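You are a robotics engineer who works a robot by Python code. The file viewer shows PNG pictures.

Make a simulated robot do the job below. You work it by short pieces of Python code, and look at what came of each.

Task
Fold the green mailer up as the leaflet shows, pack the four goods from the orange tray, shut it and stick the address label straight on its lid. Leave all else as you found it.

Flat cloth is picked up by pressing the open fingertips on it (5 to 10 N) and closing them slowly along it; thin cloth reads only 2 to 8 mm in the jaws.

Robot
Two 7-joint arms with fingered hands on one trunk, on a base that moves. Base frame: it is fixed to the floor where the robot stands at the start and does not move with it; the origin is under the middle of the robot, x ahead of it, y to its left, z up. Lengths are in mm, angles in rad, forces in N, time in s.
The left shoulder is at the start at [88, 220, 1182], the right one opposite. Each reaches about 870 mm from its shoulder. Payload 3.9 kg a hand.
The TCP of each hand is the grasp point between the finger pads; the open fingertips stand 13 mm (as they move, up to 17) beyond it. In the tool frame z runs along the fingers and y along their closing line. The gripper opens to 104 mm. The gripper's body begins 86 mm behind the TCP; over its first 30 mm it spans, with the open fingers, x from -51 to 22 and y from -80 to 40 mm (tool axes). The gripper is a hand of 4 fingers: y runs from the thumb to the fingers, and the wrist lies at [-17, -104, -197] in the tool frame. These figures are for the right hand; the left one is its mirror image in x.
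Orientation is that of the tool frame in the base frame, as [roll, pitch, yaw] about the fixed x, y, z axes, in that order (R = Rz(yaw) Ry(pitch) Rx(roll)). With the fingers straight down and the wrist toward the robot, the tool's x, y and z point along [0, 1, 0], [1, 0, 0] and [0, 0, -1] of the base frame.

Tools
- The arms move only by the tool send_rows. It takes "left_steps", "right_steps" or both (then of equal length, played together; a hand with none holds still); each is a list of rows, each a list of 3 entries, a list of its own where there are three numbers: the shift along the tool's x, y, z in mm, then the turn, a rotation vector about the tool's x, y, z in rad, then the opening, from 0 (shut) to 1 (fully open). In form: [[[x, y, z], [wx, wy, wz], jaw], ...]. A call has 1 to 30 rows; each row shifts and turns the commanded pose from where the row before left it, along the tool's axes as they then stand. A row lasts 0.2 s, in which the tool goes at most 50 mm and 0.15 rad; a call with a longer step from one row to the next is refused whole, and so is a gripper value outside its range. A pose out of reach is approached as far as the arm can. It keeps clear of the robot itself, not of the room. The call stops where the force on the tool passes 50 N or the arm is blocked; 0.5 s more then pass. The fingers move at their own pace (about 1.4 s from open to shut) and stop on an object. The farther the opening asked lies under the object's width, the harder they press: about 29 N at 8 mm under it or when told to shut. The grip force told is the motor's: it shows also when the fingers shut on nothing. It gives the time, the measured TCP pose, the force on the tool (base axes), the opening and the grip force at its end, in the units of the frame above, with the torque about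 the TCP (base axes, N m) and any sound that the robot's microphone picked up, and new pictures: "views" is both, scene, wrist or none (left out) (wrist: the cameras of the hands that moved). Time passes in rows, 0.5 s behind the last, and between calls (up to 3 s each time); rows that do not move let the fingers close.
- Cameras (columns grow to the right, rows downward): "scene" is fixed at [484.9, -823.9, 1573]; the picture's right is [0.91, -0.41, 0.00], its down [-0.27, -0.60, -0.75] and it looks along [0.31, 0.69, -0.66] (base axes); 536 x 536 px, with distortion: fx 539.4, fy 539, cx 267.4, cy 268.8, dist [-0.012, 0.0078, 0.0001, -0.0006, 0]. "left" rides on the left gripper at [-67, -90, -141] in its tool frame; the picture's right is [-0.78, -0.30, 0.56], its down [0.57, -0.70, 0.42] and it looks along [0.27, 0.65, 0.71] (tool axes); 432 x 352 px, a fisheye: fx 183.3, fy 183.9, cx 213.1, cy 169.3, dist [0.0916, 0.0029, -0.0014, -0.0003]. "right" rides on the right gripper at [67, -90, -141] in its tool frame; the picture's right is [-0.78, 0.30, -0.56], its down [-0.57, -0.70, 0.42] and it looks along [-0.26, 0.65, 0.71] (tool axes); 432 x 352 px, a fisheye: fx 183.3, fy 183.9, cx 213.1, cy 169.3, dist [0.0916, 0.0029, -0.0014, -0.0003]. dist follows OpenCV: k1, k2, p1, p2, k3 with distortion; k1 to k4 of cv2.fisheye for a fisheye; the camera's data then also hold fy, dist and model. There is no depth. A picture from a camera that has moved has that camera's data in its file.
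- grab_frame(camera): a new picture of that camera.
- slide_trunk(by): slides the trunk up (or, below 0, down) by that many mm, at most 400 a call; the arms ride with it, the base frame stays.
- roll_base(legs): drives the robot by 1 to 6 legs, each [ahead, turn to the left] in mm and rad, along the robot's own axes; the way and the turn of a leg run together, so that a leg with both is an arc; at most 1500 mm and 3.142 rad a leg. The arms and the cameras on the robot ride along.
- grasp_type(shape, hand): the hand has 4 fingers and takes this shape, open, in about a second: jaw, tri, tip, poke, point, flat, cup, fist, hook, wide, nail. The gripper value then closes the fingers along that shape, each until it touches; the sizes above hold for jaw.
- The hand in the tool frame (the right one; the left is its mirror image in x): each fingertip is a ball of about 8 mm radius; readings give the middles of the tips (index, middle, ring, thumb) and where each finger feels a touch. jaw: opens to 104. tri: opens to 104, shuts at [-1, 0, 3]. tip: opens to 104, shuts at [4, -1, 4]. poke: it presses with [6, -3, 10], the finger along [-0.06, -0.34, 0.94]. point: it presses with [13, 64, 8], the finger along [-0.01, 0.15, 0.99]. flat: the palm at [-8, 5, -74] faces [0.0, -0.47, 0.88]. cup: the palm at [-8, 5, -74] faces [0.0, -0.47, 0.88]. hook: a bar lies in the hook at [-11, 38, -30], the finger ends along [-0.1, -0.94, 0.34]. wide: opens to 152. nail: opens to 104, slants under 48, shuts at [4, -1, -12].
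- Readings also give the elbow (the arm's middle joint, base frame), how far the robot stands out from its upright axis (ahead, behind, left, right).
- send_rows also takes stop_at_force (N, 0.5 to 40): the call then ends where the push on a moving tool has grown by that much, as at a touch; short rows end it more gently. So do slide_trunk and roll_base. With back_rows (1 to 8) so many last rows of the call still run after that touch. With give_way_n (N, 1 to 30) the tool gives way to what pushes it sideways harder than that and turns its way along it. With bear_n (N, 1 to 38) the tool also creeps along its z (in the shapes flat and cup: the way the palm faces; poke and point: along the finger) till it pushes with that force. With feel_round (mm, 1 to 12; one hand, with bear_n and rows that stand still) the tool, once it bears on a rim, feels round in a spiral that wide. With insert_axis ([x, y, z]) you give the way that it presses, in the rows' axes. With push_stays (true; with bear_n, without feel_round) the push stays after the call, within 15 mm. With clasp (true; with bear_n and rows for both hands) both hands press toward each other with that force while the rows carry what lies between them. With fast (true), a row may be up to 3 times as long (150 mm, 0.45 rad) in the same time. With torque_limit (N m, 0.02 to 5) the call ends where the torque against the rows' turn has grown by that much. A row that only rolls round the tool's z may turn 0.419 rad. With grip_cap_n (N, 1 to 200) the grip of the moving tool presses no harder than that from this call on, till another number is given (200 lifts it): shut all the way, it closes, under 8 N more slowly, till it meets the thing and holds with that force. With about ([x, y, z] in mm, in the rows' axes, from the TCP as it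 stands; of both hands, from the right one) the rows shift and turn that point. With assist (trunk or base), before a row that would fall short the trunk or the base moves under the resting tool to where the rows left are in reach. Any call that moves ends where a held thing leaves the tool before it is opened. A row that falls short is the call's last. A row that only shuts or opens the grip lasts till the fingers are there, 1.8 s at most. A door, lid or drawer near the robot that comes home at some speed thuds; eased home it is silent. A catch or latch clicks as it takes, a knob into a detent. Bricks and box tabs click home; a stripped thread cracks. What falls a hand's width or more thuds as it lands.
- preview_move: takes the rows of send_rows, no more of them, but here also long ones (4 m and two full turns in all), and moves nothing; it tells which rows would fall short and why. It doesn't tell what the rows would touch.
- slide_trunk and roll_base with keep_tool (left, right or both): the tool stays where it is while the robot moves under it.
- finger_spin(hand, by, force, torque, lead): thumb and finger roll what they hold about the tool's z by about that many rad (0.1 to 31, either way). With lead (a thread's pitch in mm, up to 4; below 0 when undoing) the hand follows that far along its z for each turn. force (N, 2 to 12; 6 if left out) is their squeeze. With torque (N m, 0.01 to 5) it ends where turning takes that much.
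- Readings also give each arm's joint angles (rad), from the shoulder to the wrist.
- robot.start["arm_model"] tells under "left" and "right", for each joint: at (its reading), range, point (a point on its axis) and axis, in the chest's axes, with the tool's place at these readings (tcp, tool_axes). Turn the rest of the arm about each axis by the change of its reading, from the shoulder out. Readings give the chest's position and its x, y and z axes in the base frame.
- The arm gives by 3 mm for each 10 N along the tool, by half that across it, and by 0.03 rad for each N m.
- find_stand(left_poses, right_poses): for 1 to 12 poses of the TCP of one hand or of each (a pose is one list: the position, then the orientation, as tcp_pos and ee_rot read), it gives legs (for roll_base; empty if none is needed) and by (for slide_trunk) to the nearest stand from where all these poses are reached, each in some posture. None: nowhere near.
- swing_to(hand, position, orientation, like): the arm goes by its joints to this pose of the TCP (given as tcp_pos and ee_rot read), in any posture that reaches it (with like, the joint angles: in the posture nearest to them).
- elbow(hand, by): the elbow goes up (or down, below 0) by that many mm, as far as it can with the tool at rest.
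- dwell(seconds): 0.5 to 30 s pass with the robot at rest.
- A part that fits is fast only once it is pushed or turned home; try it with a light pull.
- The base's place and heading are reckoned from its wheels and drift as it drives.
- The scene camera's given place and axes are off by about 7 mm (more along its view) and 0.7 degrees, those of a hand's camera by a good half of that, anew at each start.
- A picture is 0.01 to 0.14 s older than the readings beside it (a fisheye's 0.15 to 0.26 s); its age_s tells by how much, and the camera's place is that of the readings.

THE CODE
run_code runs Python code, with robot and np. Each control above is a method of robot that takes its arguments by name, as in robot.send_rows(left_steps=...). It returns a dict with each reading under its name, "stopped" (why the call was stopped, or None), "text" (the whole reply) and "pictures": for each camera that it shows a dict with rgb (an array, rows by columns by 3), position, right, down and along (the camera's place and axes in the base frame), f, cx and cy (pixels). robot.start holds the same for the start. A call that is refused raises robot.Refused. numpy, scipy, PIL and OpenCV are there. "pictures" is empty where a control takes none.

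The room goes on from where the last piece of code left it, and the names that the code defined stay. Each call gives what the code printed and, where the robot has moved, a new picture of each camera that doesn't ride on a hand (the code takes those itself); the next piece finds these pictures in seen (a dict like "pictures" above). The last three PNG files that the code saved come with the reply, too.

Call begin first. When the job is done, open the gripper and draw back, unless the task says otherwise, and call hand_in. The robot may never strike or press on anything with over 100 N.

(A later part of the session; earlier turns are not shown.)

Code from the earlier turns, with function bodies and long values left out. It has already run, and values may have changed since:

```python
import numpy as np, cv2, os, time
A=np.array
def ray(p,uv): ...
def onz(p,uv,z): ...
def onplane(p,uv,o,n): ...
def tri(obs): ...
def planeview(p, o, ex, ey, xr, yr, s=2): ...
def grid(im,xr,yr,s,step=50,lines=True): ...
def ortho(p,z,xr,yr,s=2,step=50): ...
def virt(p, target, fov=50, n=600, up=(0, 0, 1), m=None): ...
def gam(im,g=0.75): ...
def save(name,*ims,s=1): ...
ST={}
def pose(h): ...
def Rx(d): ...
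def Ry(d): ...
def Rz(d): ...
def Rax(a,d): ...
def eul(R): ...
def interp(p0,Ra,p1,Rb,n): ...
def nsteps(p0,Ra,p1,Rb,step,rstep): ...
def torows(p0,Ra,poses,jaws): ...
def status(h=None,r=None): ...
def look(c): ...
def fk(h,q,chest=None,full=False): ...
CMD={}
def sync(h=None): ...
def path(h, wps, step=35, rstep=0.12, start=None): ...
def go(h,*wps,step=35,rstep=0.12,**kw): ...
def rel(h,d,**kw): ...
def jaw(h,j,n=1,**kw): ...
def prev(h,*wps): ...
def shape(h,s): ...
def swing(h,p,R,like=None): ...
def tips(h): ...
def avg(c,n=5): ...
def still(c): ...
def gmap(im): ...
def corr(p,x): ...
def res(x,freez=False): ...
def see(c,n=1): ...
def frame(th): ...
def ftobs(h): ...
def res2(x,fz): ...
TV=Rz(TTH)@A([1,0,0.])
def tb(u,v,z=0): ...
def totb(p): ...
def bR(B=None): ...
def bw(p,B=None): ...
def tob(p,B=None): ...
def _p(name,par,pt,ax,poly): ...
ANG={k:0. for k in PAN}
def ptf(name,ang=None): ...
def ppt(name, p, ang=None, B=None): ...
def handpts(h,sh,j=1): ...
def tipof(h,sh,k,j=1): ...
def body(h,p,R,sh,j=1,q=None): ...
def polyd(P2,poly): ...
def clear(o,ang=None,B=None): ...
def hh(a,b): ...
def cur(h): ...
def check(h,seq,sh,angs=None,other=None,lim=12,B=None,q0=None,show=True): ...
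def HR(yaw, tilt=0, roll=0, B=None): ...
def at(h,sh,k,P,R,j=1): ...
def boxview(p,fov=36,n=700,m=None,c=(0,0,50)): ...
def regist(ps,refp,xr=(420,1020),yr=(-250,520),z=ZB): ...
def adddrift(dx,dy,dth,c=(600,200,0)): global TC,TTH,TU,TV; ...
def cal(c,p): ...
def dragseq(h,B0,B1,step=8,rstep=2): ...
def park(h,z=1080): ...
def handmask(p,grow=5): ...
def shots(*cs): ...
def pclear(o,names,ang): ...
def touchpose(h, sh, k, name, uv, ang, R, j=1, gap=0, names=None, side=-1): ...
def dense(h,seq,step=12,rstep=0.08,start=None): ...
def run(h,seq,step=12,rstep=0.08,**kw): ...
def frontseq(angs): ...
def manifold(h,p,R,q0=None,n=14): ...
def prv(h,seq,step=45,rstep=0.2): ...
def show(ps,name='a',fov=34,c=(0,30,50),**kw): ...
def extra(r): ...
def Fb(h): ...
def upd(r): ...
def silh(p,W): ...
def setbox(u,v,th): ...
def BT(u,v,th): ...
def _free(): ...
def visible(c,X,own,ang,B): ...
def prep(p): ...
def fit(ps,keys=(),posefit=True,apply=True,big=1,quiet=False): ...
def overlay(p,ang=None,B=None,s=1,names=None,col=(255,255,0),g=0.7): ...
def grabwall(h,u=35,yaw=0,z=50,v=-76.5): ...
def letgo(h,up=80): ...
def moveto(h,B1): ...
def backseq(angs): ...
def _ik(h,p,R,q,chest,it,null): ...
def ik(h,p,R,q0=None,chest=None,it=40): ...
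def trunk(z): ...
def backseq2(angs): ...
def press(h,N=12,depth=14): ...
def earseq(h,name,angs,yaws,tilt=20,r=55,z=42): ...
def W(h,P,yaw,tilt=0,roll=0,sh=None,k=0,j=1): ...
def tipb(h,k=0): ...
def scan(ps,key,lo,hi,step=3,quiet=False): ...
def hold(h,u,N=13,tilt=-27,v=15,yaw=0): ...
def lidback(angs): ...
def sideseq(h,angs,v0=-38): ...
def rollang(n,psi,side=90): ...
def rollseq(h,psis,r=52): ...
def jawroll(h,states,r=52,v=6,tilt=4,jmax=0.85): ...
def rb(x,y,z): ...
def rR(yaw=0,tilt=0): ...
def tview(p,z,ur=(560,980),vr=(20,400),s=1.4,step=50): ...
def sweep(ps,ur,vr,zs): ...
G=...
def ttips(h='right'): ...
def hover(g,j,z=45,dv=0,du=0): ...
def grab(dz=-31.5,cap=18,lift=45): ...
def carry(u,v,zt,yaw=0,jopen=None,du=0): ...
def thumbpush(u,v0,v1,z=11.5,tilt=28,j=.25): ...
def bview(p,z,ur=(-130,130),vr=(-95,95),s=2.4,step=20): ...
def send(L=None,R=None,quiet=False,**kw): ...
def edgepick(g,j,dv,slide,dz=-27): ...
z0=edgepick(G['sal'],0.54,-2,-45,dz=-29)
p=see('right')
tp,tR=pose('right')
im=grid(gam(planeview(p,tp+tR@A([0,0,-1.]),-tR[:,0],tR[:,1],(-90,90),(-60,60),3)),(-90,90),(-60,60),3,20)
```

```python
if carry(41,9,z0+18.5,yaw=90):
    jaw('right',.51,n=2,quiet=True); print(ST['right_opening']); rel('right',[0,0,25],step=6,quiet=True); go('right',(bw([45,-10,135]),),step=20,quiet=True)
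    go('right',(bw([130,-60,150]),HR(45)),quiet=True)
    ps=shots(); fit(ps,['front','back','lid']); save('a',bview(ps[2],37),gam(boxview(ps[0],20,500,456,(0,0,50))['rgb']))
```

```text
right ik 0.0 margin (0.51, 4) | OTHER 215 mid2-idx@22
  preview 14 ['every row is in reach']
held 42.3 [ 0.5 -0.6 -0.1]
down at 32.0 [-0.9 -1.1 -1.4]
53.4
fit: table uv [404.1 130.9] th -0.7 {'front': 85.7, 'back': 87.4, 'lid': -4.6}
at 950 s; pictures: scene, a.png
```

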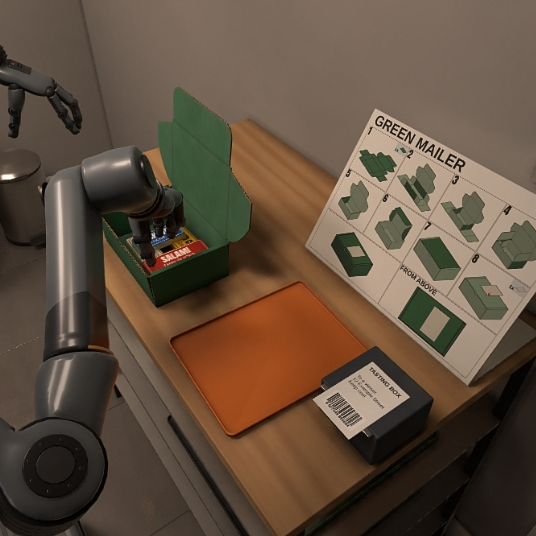

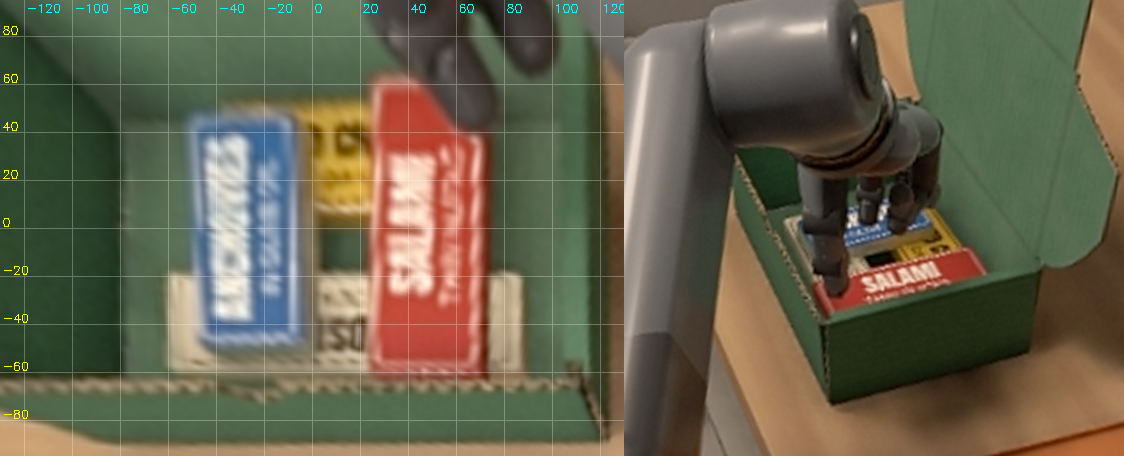

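```python
go('right',(bw([200,-90,200]),HR(20)),quiet=True); shape('right','jaw'); shape('left','flat')
ps=shots(); fit(ps,['front','back','lid','tuck','dustL','dustR'])
ANG0=dict(ANG)
LA={'back':89,'lid':3}
Rs=HR(-25,47)
sup=touchpose('left','flat',1,'lid',(-12,154+108),LA,Rs,names=['lid'],side=1)
supq=ik('left',sup[0],sup[1])[0]; supb=body('left',sup[0],sup[1],'flat',1,supq)
print({a:{k:(round(v[0]),v[1]) for k,v in clear(supb,{**LA,'tuck':a}).items() if v[0]<35} for a in (90,105)})
def tuckseq(angs):
    out=[]
    for a in angs:
        la={'back':np.interp(a,[0,12],[ANG0['back'],LA['back']]),'lid':np.interp(a,[0,12],[ANG0['lid'],LA['lid']]),'tuck':a}
        out.append(touchpose('right','jaw',1,'tuck',(0,304+56),la,HR(15,np.interp(a,[0,100],[-5,-12])),names=['tuck']))
    return out
angs=[-12,0,6,12,25,40,55,70,82,92,102]; s=tuckseq(angs)
sqL=[(sup[0]+bR()@A([-60,-70,20]),Rs,1),(sup[0]+bR()@A([0,-25,0]),Rs,1),sup]
check('left',dense('left',sqL,20),'flat',LA,lim=25); prv('left',sqL)
sq=[(bw([150,20,340]),HR(15,-5),1),(s[0][0]+[0,0,45],s[0][1],1),s[0]]
check('right',dense('right',sq,20),'jaw',other=supb,lim=25); check('right',s[3:],'jaw',[{**LA,'tuck':a} for a in angs[3:]],other=supb,lim=25); prv('right',sq+s[1:])
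```

```text
fit: table uv [404.1 130.9] th -0.7 {'front': 85.7, 'back': 87.4, 'lid': -4.6, 'tuck': -0.3, 'dustL': -1.3, 'dustR': 2.7}
{90: {'lid': (0, 'ring'), 'tuck': (30, 'mid2')}, 105: {'lid': (0, 'ring'), 'tuck': (12, 'mid2')}}
left ik 0.2 margin (0.09, 4) | lid -0 ring@16, OTHER 139 thumb-idx@14
  preview 8 ['every row is in reach']
right ik 0.0 margin (0.2, 4) | tuck 14 idx2@20, OTHER 85 thumb-idx2@20
right ik 0.1 margin (0.23, 6) | tuck -0 mid@7, OTHER 22 mid-idx2@7
  preview 20 ['every row is in reach']
at 957 s; pictures: scene
```

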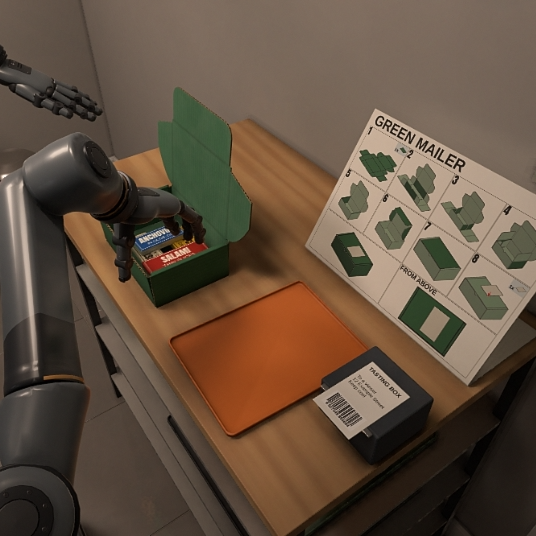

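```python
run('right',sq[:1],step=30,quiet=True); run('left',sqL,step=20,quiet=True); run('right',sq[1:],step=15,quiet=True); status()
for a,x in list(zip(angs,s))[1:7]:
    r=run('right',[x],step=7,stop_at_force=6,quiet=True); print(a,Fb('right'),Fb('left'),end='; ')
    if r['stopped']: break
ANG.update(LA,tuck=a); ps=shots(); scan(ps,'tuck',10,80); fit(ps,['back','lid','tuck']); show(ps,fov=34,c=(0,30,150))
```

```text
L [631.2  45.6 964.2] F [ 1.2  1.1 -0.7] open 0.1 grip 0.1 q [-0.06, 0.3, -0.34, 2.04, 0.28, -0.41, -0.0]
R [ 714.5   30.9 1141.1] F [ 0.   0.5 -1. ] open 95.5 grip 0.0 q [1.46, 0.3, -0.89, 1.21, 0.92, -1.49, 0.78]
0 [-0.5  1.2 -0.6] [ 0.2 -0.6  0.9]; 6 [0.4 0.4 0. ] [ 0.1 -0.4 -0.2]; 12 [0.4 2.  0.8] [ 0.6 -2.1 -1.1]; 25 [0.6 2.8 0.5] [ 1.  -3.6 -1.2]; 40 [-0.6  3.9  0.3] [ 1.4 -5.4 -0.7]; 55 [-0.3  5.1  1.8] [ 0.5 -4.8 -1.6]; scan tuck 55.0
fit: table uv [406.2 167.7] th -4.8 {'back': 97.6, 'lid': 10.1, 'tuck': 27.6}
at 978 s; pictures: scene, a.png
```

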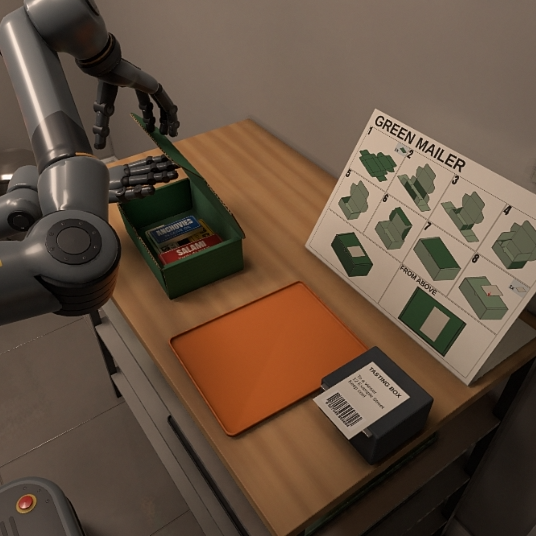

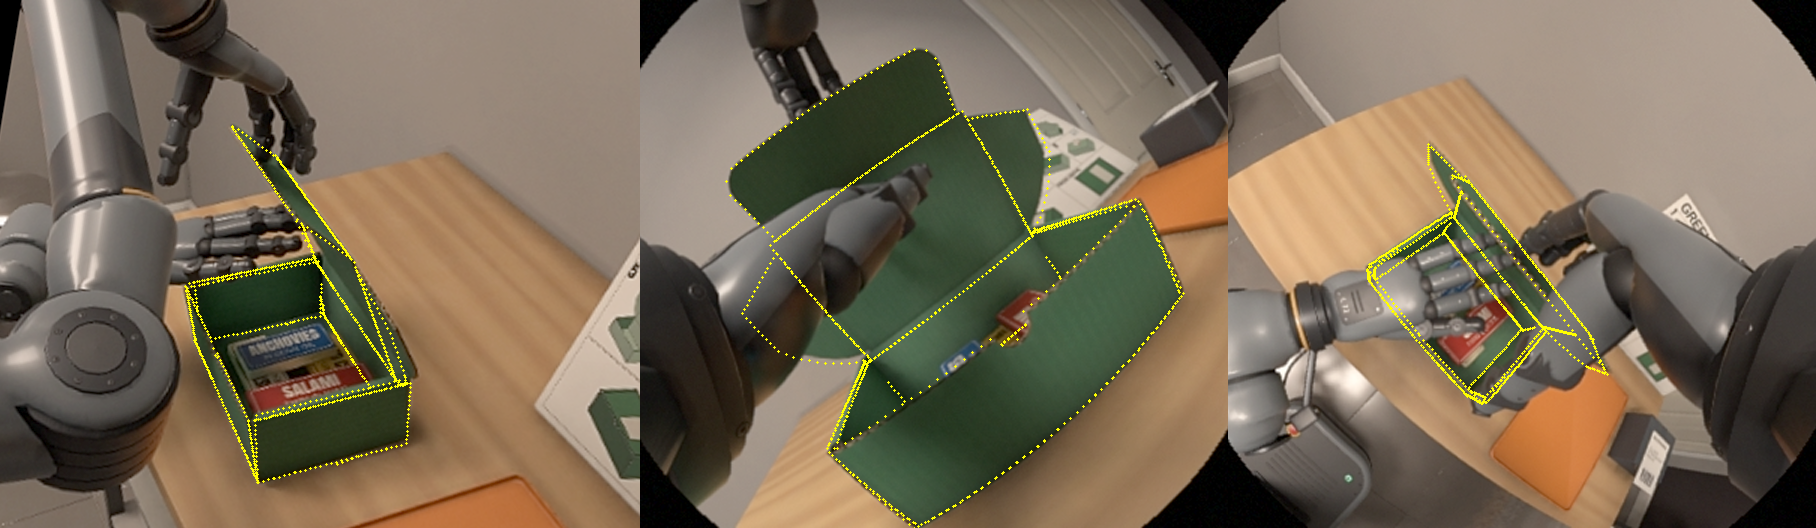

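```python
ANG['back']=91.5; ANG['lid']=16; fit(ps,['lid','tuck']); fit(ps,['lid','tuck','dustL','dustR'])
LA={'back':91.5,'lid':ANG['lid']}; print(tob(tips('left')),tob(tips('right')))
def supp(h): return touchpose('left','flat',1,'lid',(-8,154+h),LA,HR(-20,47),names=['lid'],side=1)
def tk(a,r=58): return touchpose('right','jaw',1,'tuck',(0,304+r),{**LA,'tuck':a},HR(15,np.interp(a,[0,100],[-8,-14])),names=['tuck'])
for a,h in [(30,134),(45,134),(60,130),(72,122),(84,110),(94,100),(102,92)]:
    sp=supp(h); b=body('left',sp[0],sp[1],'flat',1); x=tk(a)
    print(a,h,{k:(round(v[0]),v[1]) for k,v in clear(b,{**LA,'tuck':a}).items() if v[0]<25 and k!='lid'},end=' '); check('right',[x],'jaw',{**LA,'tuck':a},other=b,lim=15)
```

```text
fit: table uv [406.  167.1] th -4.8 {'lid': 19.0, 'tuck': 23.6}
fit: table uv [406.3 167.2] th -4.8 {'lid': 19.4, 'tuck': 22.4, 'dustL': -5.8, 'dustR': -0.2}
[[  7.4   1.7 184.8]
 [-13.8  21.4 190.3]
 [-41.6  22.9 185.8]
 [ 15.2 -46.7 173.4]] [[ -20.5  -18.6  269.8]
 [  -1.8   -2.2  269.3]
 [  20.5    6.3  272.5]
 [  26.3 -117.4  289.7]]
30 134 {'tuck': (9, 'mid')} right ik 0.0 margin (0.21, 6) | tuck -0 idx@0, OTHER 48 idx-mid2@0
45 134 {'tuck': (9, 'mid')} right ik 0.0 margin (0.2, 6) | tuck -0 idx@0, OTHER 36 idx-mid2@0
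60 130 {'tuck': (13, 'mid')} right ik 0.0 margin (0.2, 6) | tuck -0 mid@0, OTHER 24 mid-idx2@0
72 122 {'tuck': (16, 'mid2')} right ik 0.0 margin (0.21, 6) | tuck -0 mid@0, OTHER 20 mid-idx2@0
84 110 {'tuck': (13, 'palm')} right ik 0.0 margin (0.22, 6) | tuck -0 mid@0, OTHER 19 mid-idx2@0
94 100 {'tuck': (11, 'palm')} right ik 0.0 margin (0.23, 6) | tuck 0 mid@0, OTHER 19 mid-idx2@0
102 92 {'tuck': (11, 'mid2')} right ik 0.0 margin (0.24, 6) | tuck 0 ring@0, OTHER 19 mid-idx2@0
at 978 s; pictures: none, as the robot has not moved
```

```python
run('right',[tk(10,52),tk(-25)],step=8,quiet=True); ps=shots('scene','left'); fit(ps,['lid','tuck'])
run('left',[supp(134)],step=10,quiet=True)
def both(xr,xl,step=7,**kw):
    a=dense('right',[xr],step); b=dense('left',[xl],step); n=max(len(a),len(b))
    a=[(p,R,xr[2]) for p,R in interp(*CMD['right'],xr[0],xr[1],n)]; b=[(p,R,xl[2]) for p,R in interp(*CMD['left'],xl[0],xl[1],n)]
    return send(L=b,R=a,**kw)
for a,h in [(0,134),(15,134),(30,134),(45,134),(60,130),(72,122)]:
    r=both(tk(a),supp(h),quiet=True); print(a,Fb('right'),Fb('left'),end='; ')
ANG.update(LA,tuck=a); ps=shots(); scan(ps,'tuck',30,90); fit(ps,['lid','tuck']); show(ps[:2],fov=34,c=(0,30,150))
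```

```text
fit: table uv [406.5 169.1] th -4.5 {'lid': 8.0, 'tuck': 17.3}
0 [-0.1  0.3  0.1] [-0.5 -1.3  0. ]; 15 [-0.3  2.5  0.4] [-0.1 -3.6 -0.7]; 30 [1.4 4.1 0.8] [ 0.5 -3.4 -1. ]; 45 [-0.5  2.3  2.6] [ 0.9 -2.6 -2. ]; 60 [-0.   1.3  2.9] [-1.  -3.5 -1.3]; 72 [0.7 0.2 4.2] [-0.1 -1.8 -0.3]; scan tuck 72.0
fit: table uv [406.9 170.3] th -4.5 {'lid': 19.6, 'tuck': 72.8}
at 995 s; pictures: scene, a.png
```

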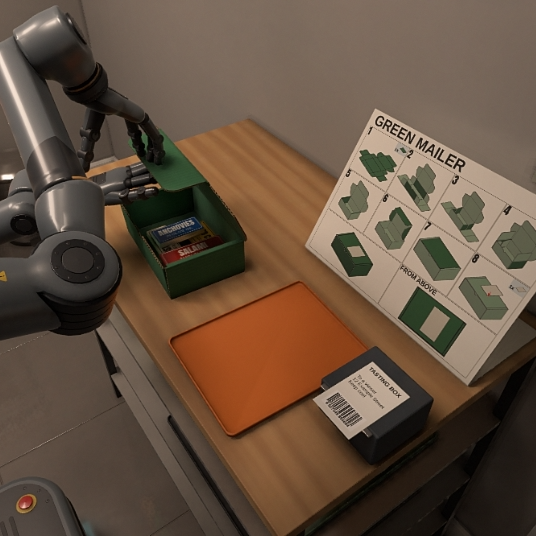

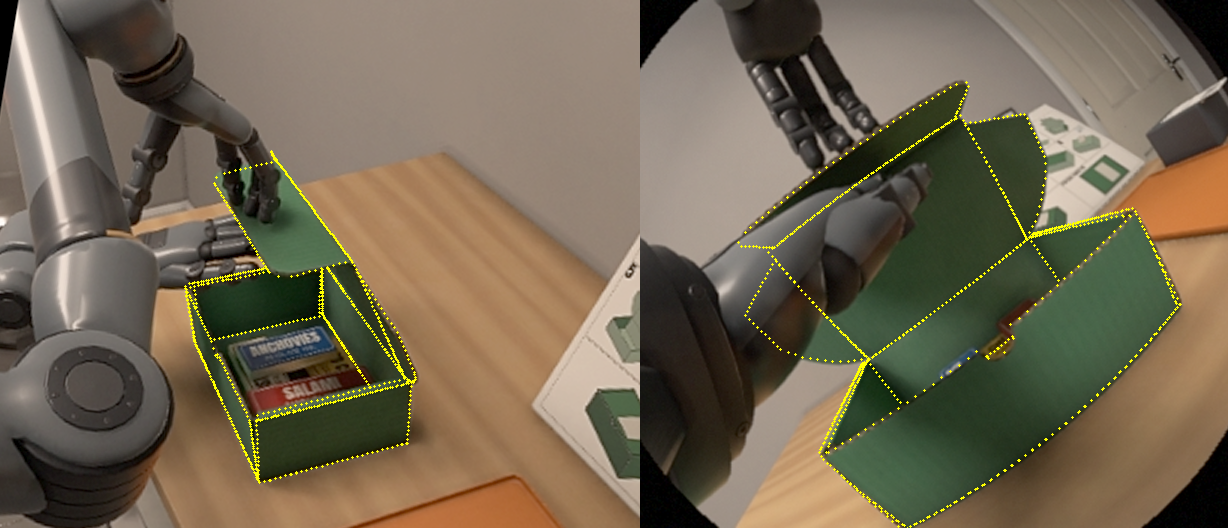

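```python
LA['lid']=19.5
for a,h in [(84,110),(94,100),(104,92)]:
    r=both(tk(a),supp(h),quiet=True); print(a,Fb('right'),Fb('left'),end='; ')
ANG.update(LA,tuck=a); ps=shots(); fit(ps,['lid','tuck'])
run('right',[tk(90),tk(75),tk(55),tk(35)],step=8,quiet=True); rel('right',[0,0,50],quiet=True)
rel('left',bR()@A([-20,-90,-5]),step=15,quiet=True)
go('right',(bw([200,-60,330]),HR(20)),quiet=True)
ANG.update(lid=8,tuck=75); ps=shots(); scan(ps,'lid',-5,20,2); scan(ps,'tuck',50,100); fit(ps,['back','lid','tuck','dustL','dustR']); show(ps[:2],fov=34,c=(0,30,120))
```

```text
84 [-0.5  0.9  2.7] [ 0.6 -3.7 -0.1]; 94 [ 1.5 -0.7  2.6] [ 0.  -2.  -0.2]; 104 [-0.9  0.   3.1] [ 0.1 -1.5 -0.2]; fit: table uv [406.5 171.2] th -4.7 {'lid': 18.7, 'tuck': 104.2}
scan lid 9.0
scan tuck 77.0
fit: table uv [405.7 172.5] th -5.2 {'back': 91.7, 'lid': 8.8, 'tuck': 77.4, 'dustL': -1.3, 'dustR': 0.2}
at 1011 s; pictures: scene, a.png
```

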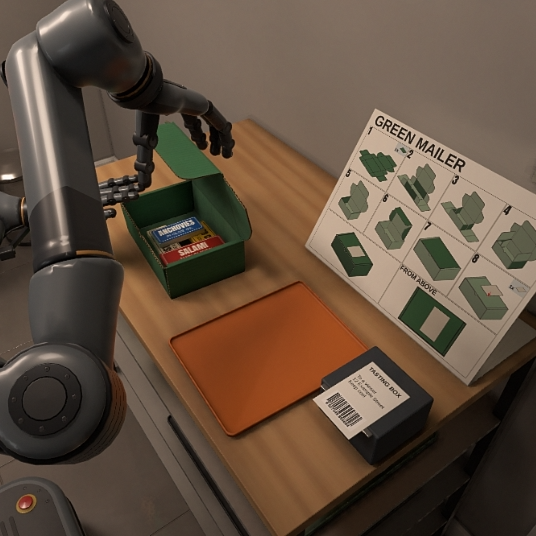

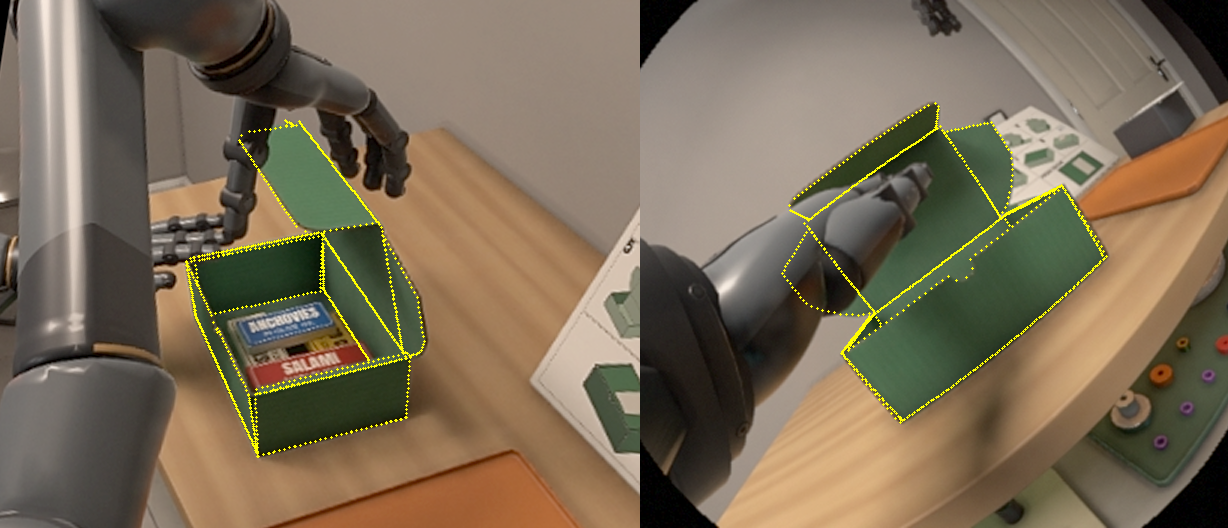

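```python
go('right',(bw([290,-40,200]),HR(50,10)),quiet=True); shape('right','point')
go('left',(bw([-40,-170,150]),HR(-10,15)),quiet=True); shape('left','jaw'); jaw('left',.35,quiet=True)
def grabwall2(h,u,yaw=0,z=57,tilt=5):
    Rg=HR(yaw,tilt); pg=bw([u,-80,z]); sq=[(pg+bR()@A([0,-25,45]),Rg,.35),(pg+[0,0,40],Rg,.35),(pg,Rg,.35)]
    check(h,dense(h,sq,15),'jaw',lim=25)
    run(h,sq[:2],step=20,quiet=True); run(h,sq[2:],step=8,stop_at_force=5,quiet=True); jaw(h,0.0,grip_cap_n=22,quiet=True); print('  grip',ST[h+'_opening'],ST[h+'_grip_force'],Fb(h))
grabwall2('left',38)
ps=moveto('left',BT(395,122,-14)); fit(ps,['front','back','lid','tuck'])
def dustseq(h,angs,r=50,hh_=57,yaws=(92,78),tilt=18):
    su=1 if h=='right' else -1; n='dust'+('R' if su>0 else 'L')
    return [touchpose(h,'point',0,n,(su*(108.5+r),154+hh_),{n:a},HR(su*np.interp(a,[0,130],yaws),tilt)) for a in angs]
angs=[-12,0,15,30,45,60,75,90,102,112,120,127]; s=dustseq('right',angs)
sq=[(s[0][0]+bR()@A([45,-50,0]),s[0][1],1),(s[0][0]+bR()@A([45,0,0]),s[0][1],1),s[0]]
check('right',dense('right',sq,12),'point',lim=25); check('right',s,'point',[{'dustR':a} for a in angs],lim=25); prv('right',sq+s[1:])
```

```text
left ik 0.3 margin (0.05, 4) | front 12 thumb2@12, OTHER 170 palm-idx@9
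  grip 0.1 21.8 [0.1 0.5 0.2]
fit: table uv [391.9 121.9] th -12.2 {}
fit: table uv [392.1 121.6] th -12.0 {'front': 87.4, 'back': 90.7, 'lid': 8.7, 'tuck': 77.6}
right ik 0.0 margin (0.48, 4) | dustR 11 idx@16, OTHER 152 idx-palm@16
right ik 0.2 margin (0.63, 4) | dustR -0 idx@5, lid 22 ring2@11, OTHER 61 idx2-palm@11
  preview 18 ['every row is in reach']
at 1032 s; pictures: scene
```

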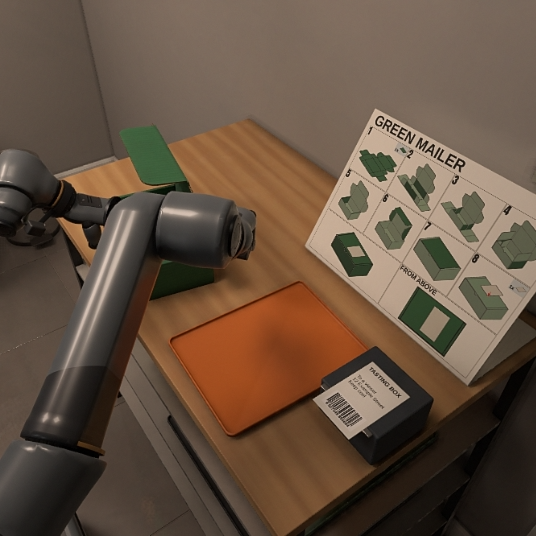

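```python
r=jaw('left',0,n=8,bear_n=9,push_stays=True,insert_axis=[float(x) for x in CMD['left'][1].T@A([0,0,-1.])],quiet=True); print(Fb('left'),tipb('left',3))
run('right',sq,step=15,quiet=True)
for a,x in list(zip(angs,s))[1:7]:
    r=run('right',[x],step=7,stop_at_force=7,quiet=True); print(a,Fb('right'),end='; ')
    if r['stopped']: break
ANG['dustR']=a-8; ps=shots(); scan(ps,'lid',5,35,2); scan(ps,'dustR',30,100); fit(ps,['lid','tuck','dustR']); show(ps,fov=34,c=(0,30,120))
```

```text
[-1.3 -0.1  9.3] [39.0, -88.0, 53.0]
0 [0.1 0.7 0.8]; 15 [-0.5  1.3  0.8]; 30 [ 1.4  1.8 -0.1]; 45 [1.5 2.7 0.7]; 60 [2.  3.7 1. ]; 75 [ 1.1  1.9 -0.4]; scan lid 13.0
scan dustR 72.0
fit: table uv [392.  121.2] th -11.9 {'lid': 15.2, 'tuck': 74.8, 'dustR': 69.7}
at 1045 s; pictures: scene, a.png
```

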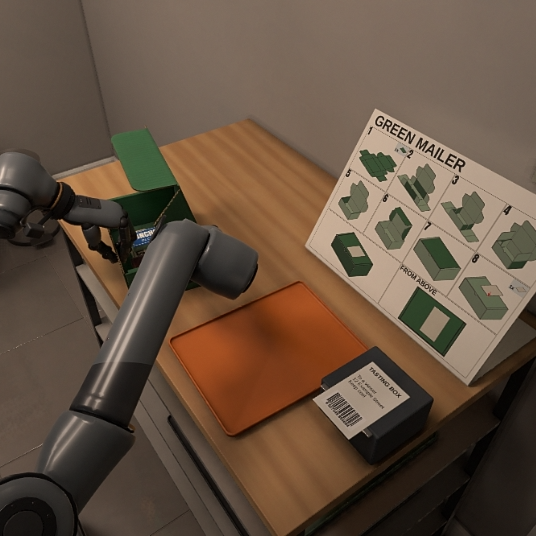

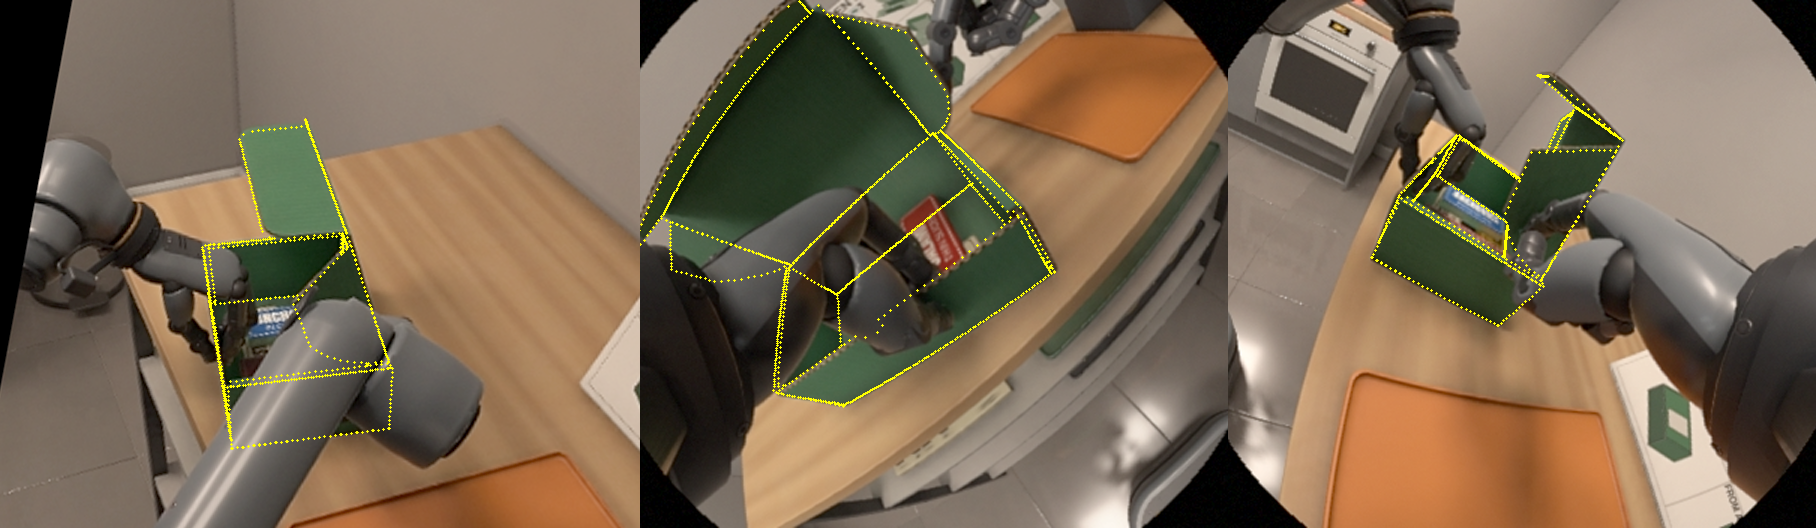

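```python
ANG['lid']=11
angs=[85,98,108,117,124]; s=dustseq('right',angs); check('right',s,'point',[{'dustR':a} for a in angs],lim=20)
r=run('right',s,step=6,stop_at_force=7,quiet=True); print(Fb('right'))
ANG['dustR']=120; ps=shots(); scan(ps,'dustR',100,140,2); fit(ps,['lid','dustR'])
run('right',dustseq('right',[110,95,80,65]),step=8,quiet=True); rel('right',bR()@A([40,-10,0]),quiet=True)
ps=shots(); scan(ps,'dustR',70,110,2); fit(ps,['lid','tuck','dustR'])
def zoom(ps,items,name='a',n=480):
    save(name,*[overlay(virt(ps[i],bw(c),fov,n)) for i,c,fov in items])
zoom(ps,[(0,[100,30,140],14),(1,[100,30,140],50),(2,[100,30,140],60)])
```

```text
right ik 0.0 margin (0.63, 4) | dustR -0 idx@3, OTHER 62 idx2-palm@4
[ 1.8 -0.1 -0.6]
scan dustR 122.0
fit: table uv [392.7 121. ] th -11.6 {'lid': 11.7, 'dustR': 123.4}
scan dustR 80.0
fit: table uv [392.7 121. ] th -11.6 {'lid': 9.4, 'tuck': 75.6, 'dustR': 80.8}
at 1051 s; pictures: scene, a.png
```

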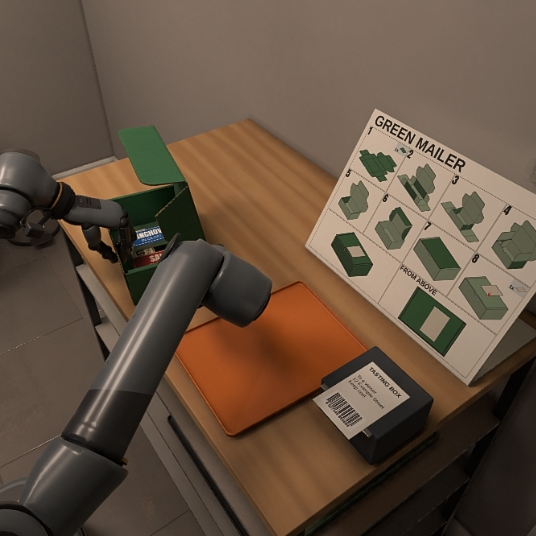

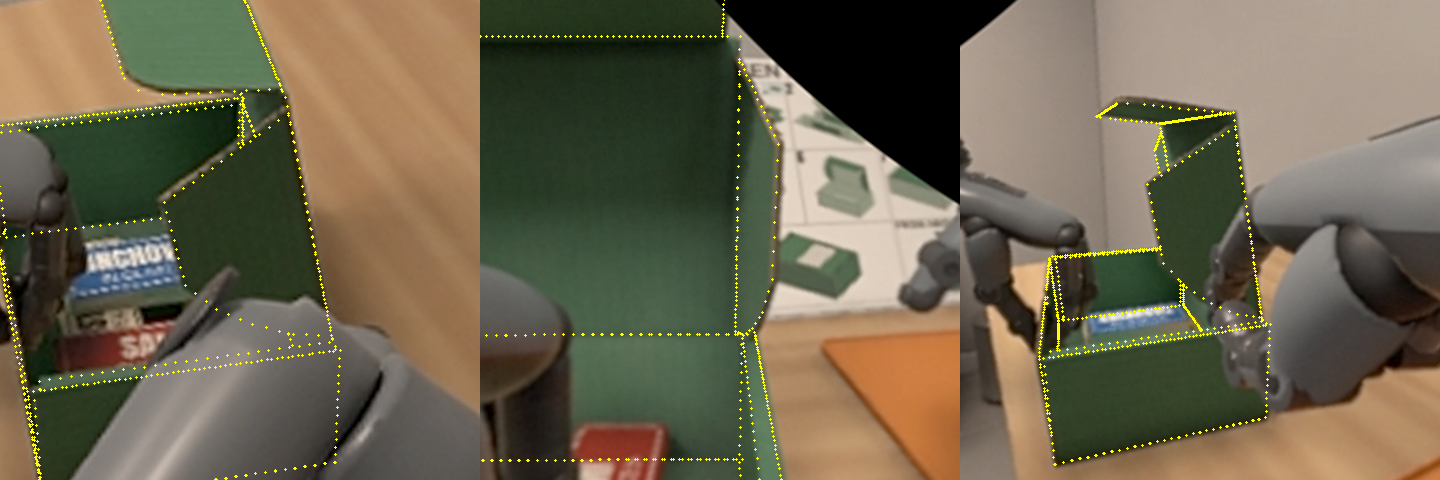

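```python
ANG['lid']=9
angs=[75,90,105,118,130,138]; s=dustseq('right',angs,yaws=(92,70)); check('right',s,'point',[{'dustR':a} for a in angs],lim=20)
r=run('right',s,step=6,stop_at_force=7,quiet=True); print(Fb('right'))
ANG['dustR']=135; ps=shots(); scan(ps,'dustR',120,150,2); fit(ps,['lid','dustR'],False)
run('right',dustseq('right',[125,110,95,80,68],yaws=(92,70)),step=8,quiet=True); rel('right',bR()@A([40,-10,0]),quiet=True)
ps=shots(); scan(ps,'dustR',70,110,2); fit(ps,['lid','tuck','dustR'])
zoom(ps,[(0,[100,30,140],14),(1,[100,30,140],50)])
```

```text
right ik 0.0 margin (0.54, 4) | dustR -0 idx@1, lid 19 ring2@5, OTHER 62 idx2-palm@4
[ 2.  -1.1  0. ]
scan dustR 140.0
fit: table uv [392.7 121. ] th -11.6 {'lid': 9.0, 'dustR': 139.3}
scan dustR 96.0
fit: table uv [392.  121.2] th -12.1 {'lid': 9.0, 'tuck': 75.6, 'dustR': 93.8}
at 1060 s; pictures: scene, a.png
```

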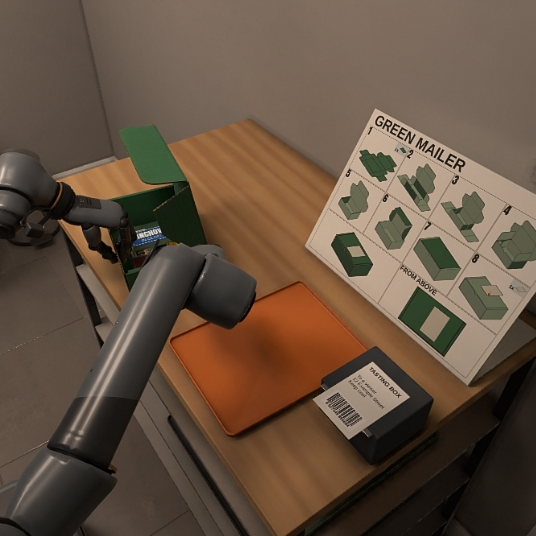

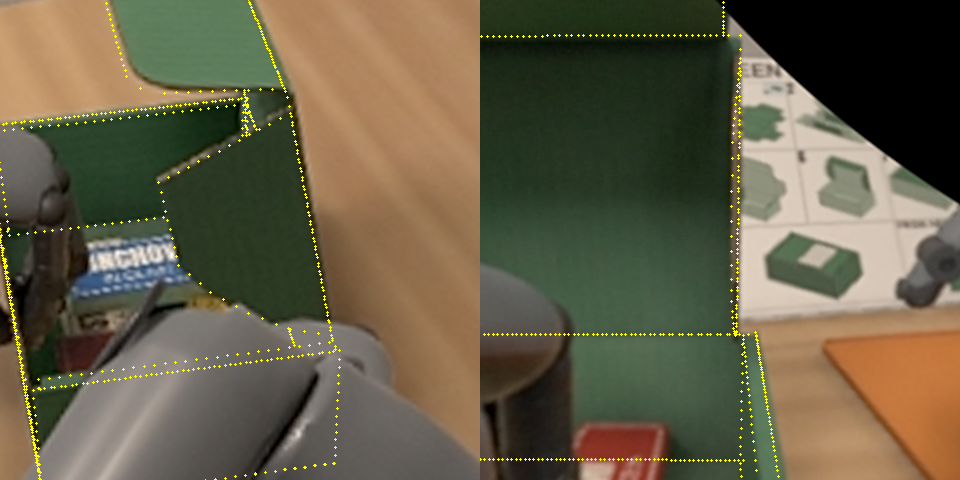

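```python
sync(); jaw('left',.3,n=2,quiet=True); rel('left',[0,0,42],step=10,quiet=True); rel('left',bR()@A([-60,-45,10]),quiet=True)
go('left',(bw([-290,-20,170]),HR(-40,10)),quiet=True); shape('left','point')
go('right',(bw([130,-130,170]),HR(40,10)),quiet=True); shape('right','jaw'); jaw('right',.35,quiet=True)
fit(shots(),['lid','tuck'])
grabwall2('right',-34,yaw=0)
ps=moveto('right',BT(420,122,16)); fit(ps,['front','back','lid','tuck'])
angs=[-12,0,15,30,45,60,75]; s=dustseq('left',angs,yaws=(92,70))
sq=[(s[0][0]+bR()@A([-45,-50,0]),s[0][1],1),(s[0][0]+bR()@A([-45,0,0]),s[0][1],1),s[0]]
check('left',dense('left',sq,12),'point',lim=25); check('left',s,'point',[{'dustL':a} for a in angs],lim=25); prv('left',sq+s[1:]); status()
```

```text
fit: table uv [393.1 121.2] th -11.5 {'lid': 8.2, 'tuck': 74.8}
right ik 0.0 margin (0.06, 4) | front 14 mid@11, OTHER 153 cam-arm@11
  grip 0.1 21.9 [ 0.2 -0.  -0.6]
fit: table uv [428.9 116.8] th 9.4 {}
fit: table uv [429.1 117.1] th 9.3 {'front': 86.1, 'back': 89.6, 'lid': 10.8, 'tuck': 75.1}
left ik 0.2 margin (0.4, 6) | dustL 9 idx@15, OTHER 153 idx-palm@16
left ik 0.3 margin (0.35, 6) | dustL -0 idx@3, OTHER 90 idx-palm@6
  preview 13 ['every row is in reach']
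L [ 602.7  317.7 1030.2] F [ 0.2 -0.1  0.7] open 95.9 grip 0.1 q [0.54, 0.8, 0.17, 1.45, 1.36, -1.56, -0.78]
R [542.7  -5.1 919.2] F [-0.5 -0.7 -0.3] open 0.0 grip 21.9 q [0.76, 0.45, -1.19, 1.95, 0.2, -1.41, 1.2]
at 1086 s; pictures: scene
```

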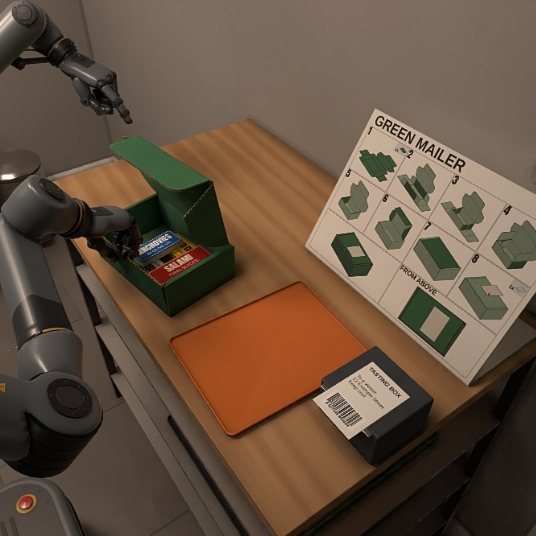

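```python
r=jaw('right',0,n=8,bear_n=9,push_stays=True,insert_axis=[float(x) for x in CMD['right'][1].T@A([0,0,-1.])],quiet=True); print(Fb('right'))
run('left',sq,step=15,quiet=True); r=run('left',s[1:],step=7,stop_at_force=7,quiet=True); print(Fb('left'))
ANG['dustL']=70; ps=shots(); scan(ps,'lid',5,35,2); scan(ps,'dustL',40,100); fit(ps,['lid','dustL'])
ANG['lid']=10
angs=[85,98,110,121,131]; s=dustseq('left',angs,yaws=(92,70)); check('left',s,'point',[{'dustL':a} for a in angs],lim=20)
r=run('left',s,step=6,stop_at_force=7,quiet=True); print(Fb('left'))
ANG['dustL']=130; ps=shots(); scan(ps,'dustL',115,150,2); fit(ps,['lid','dustL'],False)
run('left',dustseq('left',[120,110,95,80,65],yaws=(92,70)),step=8,quiet=True); rel('left',bR()@A([-40,-10,0]),quiet=True)
ps=shots(); scan(ps,'dustL',70,110,2); fit(ps,['lid','tuck','dustL'])
zoom(ps,[(0,[0,30,130],22),(2,[-100,30,140],55)])
```

```text
[ 1.6 -1.4  7.9]
[-1.3  2.2 -0.1]
scan lid 15.0
scan dustL 73.0
fit: table uv [430.  119.5] th 9.2 {'lid': 15.3, 'dustL': 71.7}
left ik 0.3 margin (0.58, 6) | dustL -0 idx@0, OTHER 62 idx2-palm@4
[-3.1 -1.5  0.3]
scan dustL 137.0
fit: table uv [430.  119.5] th 9.2 {'lid': 11.5, 'dustL': 137.8}
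scan dustL 92.0
fit: table uv [429.7 119.9] th 9.2 {'lid': 11.9, 'tuck': 72.1, 'dustL': 93.1}
at 1104 s; pictures: scene, a.png
```

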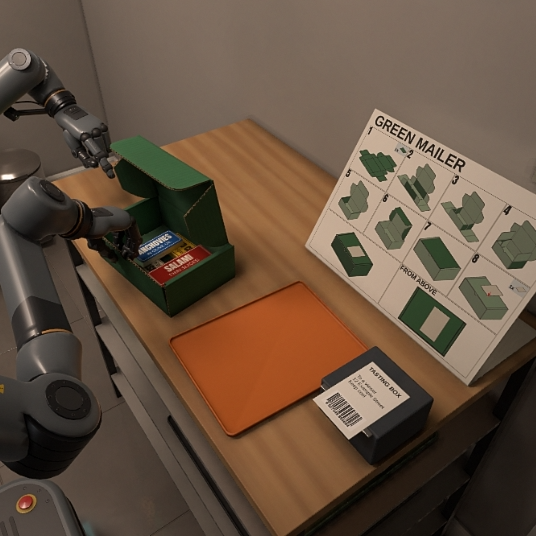

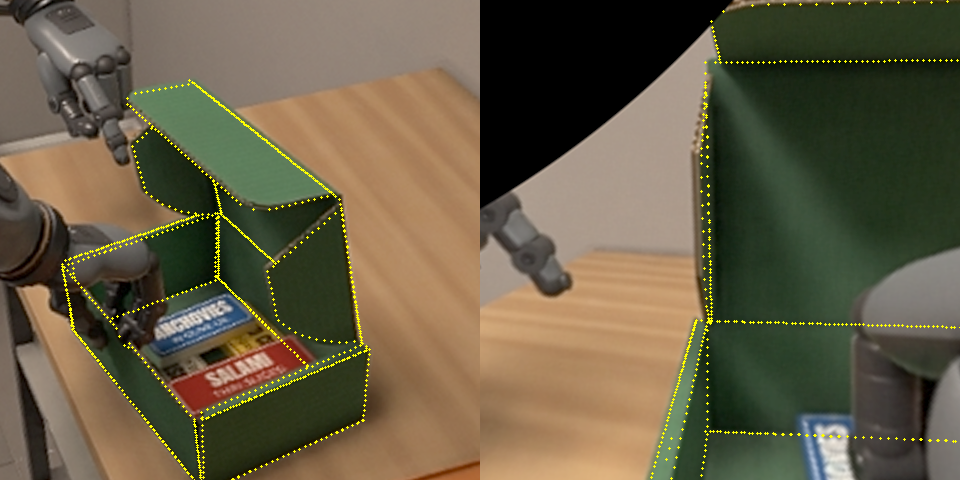

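```python
ANG.update(dustL=91,tuck=74)
UC=-35
def lidgrip(lid,tuck,tilt=None,h=128,j=None,gap=0,back=90.5):
    a={'back':back,'lid':lid,'tuck':tuck}; R=HR(0,tilt if tilt is not None else lid-19); jj=1.0 if j is None else j
    for it in range(80):
        H=handpts('right','jaw',jj); H[:,2]+=np.where(H[:,4]<4,2*np.sin(np.pi*jj),0); F=H[np.isin(H[:,4],[0,1,2,10,11,12])]; T=H[np.isin(H[:,4],[3,13])]; d=40.
        for i in range(30):
            p=at('right','jaw',1,ppt('lid',[UC+11,154+h,-d],a),R,jj); o=F.copy(); o[:,:3]=p+F[:,:3]@R.T; c=pclear(o,['lid'],a)-0.5-gap
            if c<0.15: break
            d-=c
        if j is not None: break
        o=T.copy(); o[:,:3]=p+T[:,:3]@R.T; c=pclear(o,['tuck'],a)-0.5
        if c<0.3 or jj<=0: break
        jj-=min(c,15)/125
    return (p,R,jj),a
plan=[(11,74,1,14),(11,74,1,0),(20,74,1,0),(30,74,1,0),(40,74,1,0),(48,74,.95,0),(52,80,None,0),(53,90,None,0),(54,98,None,0),(55,105,None,0),(59,105,None,0),(63,105,None,0),(66,105,None,0)]
LS=[lidgrip(l,t,j=j,gap=g) for l,t,j,g in plan]
bs=W('left',[-80,90,45],-90,22); bsq=ik('left',bs[0],bs[1])[0]; bsb=body('left',bs[0],bs[1],'point',1,bsq)
q=None
for (l,t,_,_),(x,a) in zip(plan,LS):
    th=x[0]+x[1]@tipof('right','jaw',3,x[2]); Rr_,tr_=ptf('tuck',a); rr=((tob(th)-tr_)@Rr_)[1]-304
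    print(l,t,'j',round(x[2],2),'thumb',np.round(tob(th))[1:],'r',round(rr),'tip',np.round(tob(ppt('tuck',[0,375,0],a)))[1:],end=' '); q,_=check('right',[x],'jaw',a,other=bsb,q0=q,lim=14)
sqL=[W('left',[-190,60,70],-90,22),W('left',[-150,102,45],-90,22),W('left',[-80,102,45],-90,22),bs]
check('left',dense('left',sqL,10),'point',lim=20); prv('left',sqL)
```

```text
11 74 j 1 thumb [-44. 227.] r 90 tip [-25. 230.] right ik 0.1 margin (0.32, 6) | tuck 5 thumb2@0, OTHER 118 idx-palm@0
11 74 j 1 thumb [-58. 225.] r 104 tip [-25. 230.] right ik 0.0 margin (0.3, 6) | lid 0 idx@0, tuck 3 idx2@0, OTHER 118 idx-palm@0
20 74 j 1 thumb [-79. 202.] r 104 tip [-47. 212.] right ik 0.0 margin (0.34, 6) | lid 0 idx@0, tuck 3 idx2@0, OTHER 121 idx-palm@0
30 74 j 1 thumb [-99. 173.] r 104 tip [-69. 189.] right ik 0.0 margin (0.4, 6) | lid 1 idx@0, tuck 3 idx2@0, OTHER 125 idx-palm@0
40 74 j 1 thumb [-113.  141.] r 104 tip [-86. 162.] right ik 0.0 margin (0.46, 6) | lid 0 idx@0, tuck 3 idx2@0, OTHER 130 idx-palm@0
48 74 j 0.95 thumb [-115.  117.] r 98 tip [-96. 139.] right ik 0.1 margin (0.47, 4) | lid 1 idx@0, tuck 3 idx2@0, OTHER 133 idx-palm@0
52 80 j 0.81 thumb [-104.  112.] r 83 tip [-96. 121.] right ik 0.0 margin (0.5, 4) | lid 1 idx@0, tuck 1 thumb@0, OTHER 135 idx-idx2@0
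53 90 j 0.73 thumb [-97. 114.] r 74 tip [-87. 110.] right ik 0.0 margin (0.52, 4) | lid 1 idx@0, tuck 2 thumb@0, OTHER 135 idx-idx2@0
54 98 j 0.55 thumb [-82. 121.] r 55 tip [-79. 102.] right ik 0.0 margin (0.54, 4) | lid 1 idx@0, tuck 2 thumb@0, OTHER 135 idx-idx2@0
55 105 j 0.44 thumb [-73. 125.] r 44 tip [-71.  96.] right ik 0.0 margin (0.55, 4) | lid 1 idx@0, tuck 2 thumb@0, OTHER 135 idx-idx2@0
59 105 j 0.44 thumb [-76. 115.] r 44 tip [-72.  85.] right ik 0.0 margin (0.57, 4) | lid 1 idx@0, tuck 2 thumb@0, OTHER 136 idx-idx2@0
63 105 j 0.44 thumb [-78. 104.] r 44 tip [-73.  75.] right ik 0.0 margin (0.61, 4) | lid 1 idx@0, tuck 2 thumb@0, OTHER 136 idx-idx2@0
66 105 j 0.44 thumb [-80.  96.] r 44 tip [-72.  67.] right ik 0.0 margin (0.64, 4) | lid 1 idx@0, tuck 2 thumb@0, front 9 thumb@0, OTHER 137 idx-idx2@0
left ik 9.6 margin (0.45, 6) | sideL -3 thumb@24, beL -1 thumb@24, back -1 thumb@24, lid 3 idx2@24, dustL 4 idx2@24, innerL 5 thumb@24, stripL 8 idx2@24, OTHER 130 idx-palm@0
  preview 7 ['left hand would fall short: row 4 (row 4: the arm is stretched; short by 6.0 mm and 0.0 rad; another posture of the arm reaches the last pose; with assist the robot looks for a place from which the rows are in reach)']
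at 1104 s; pictures: scene
```

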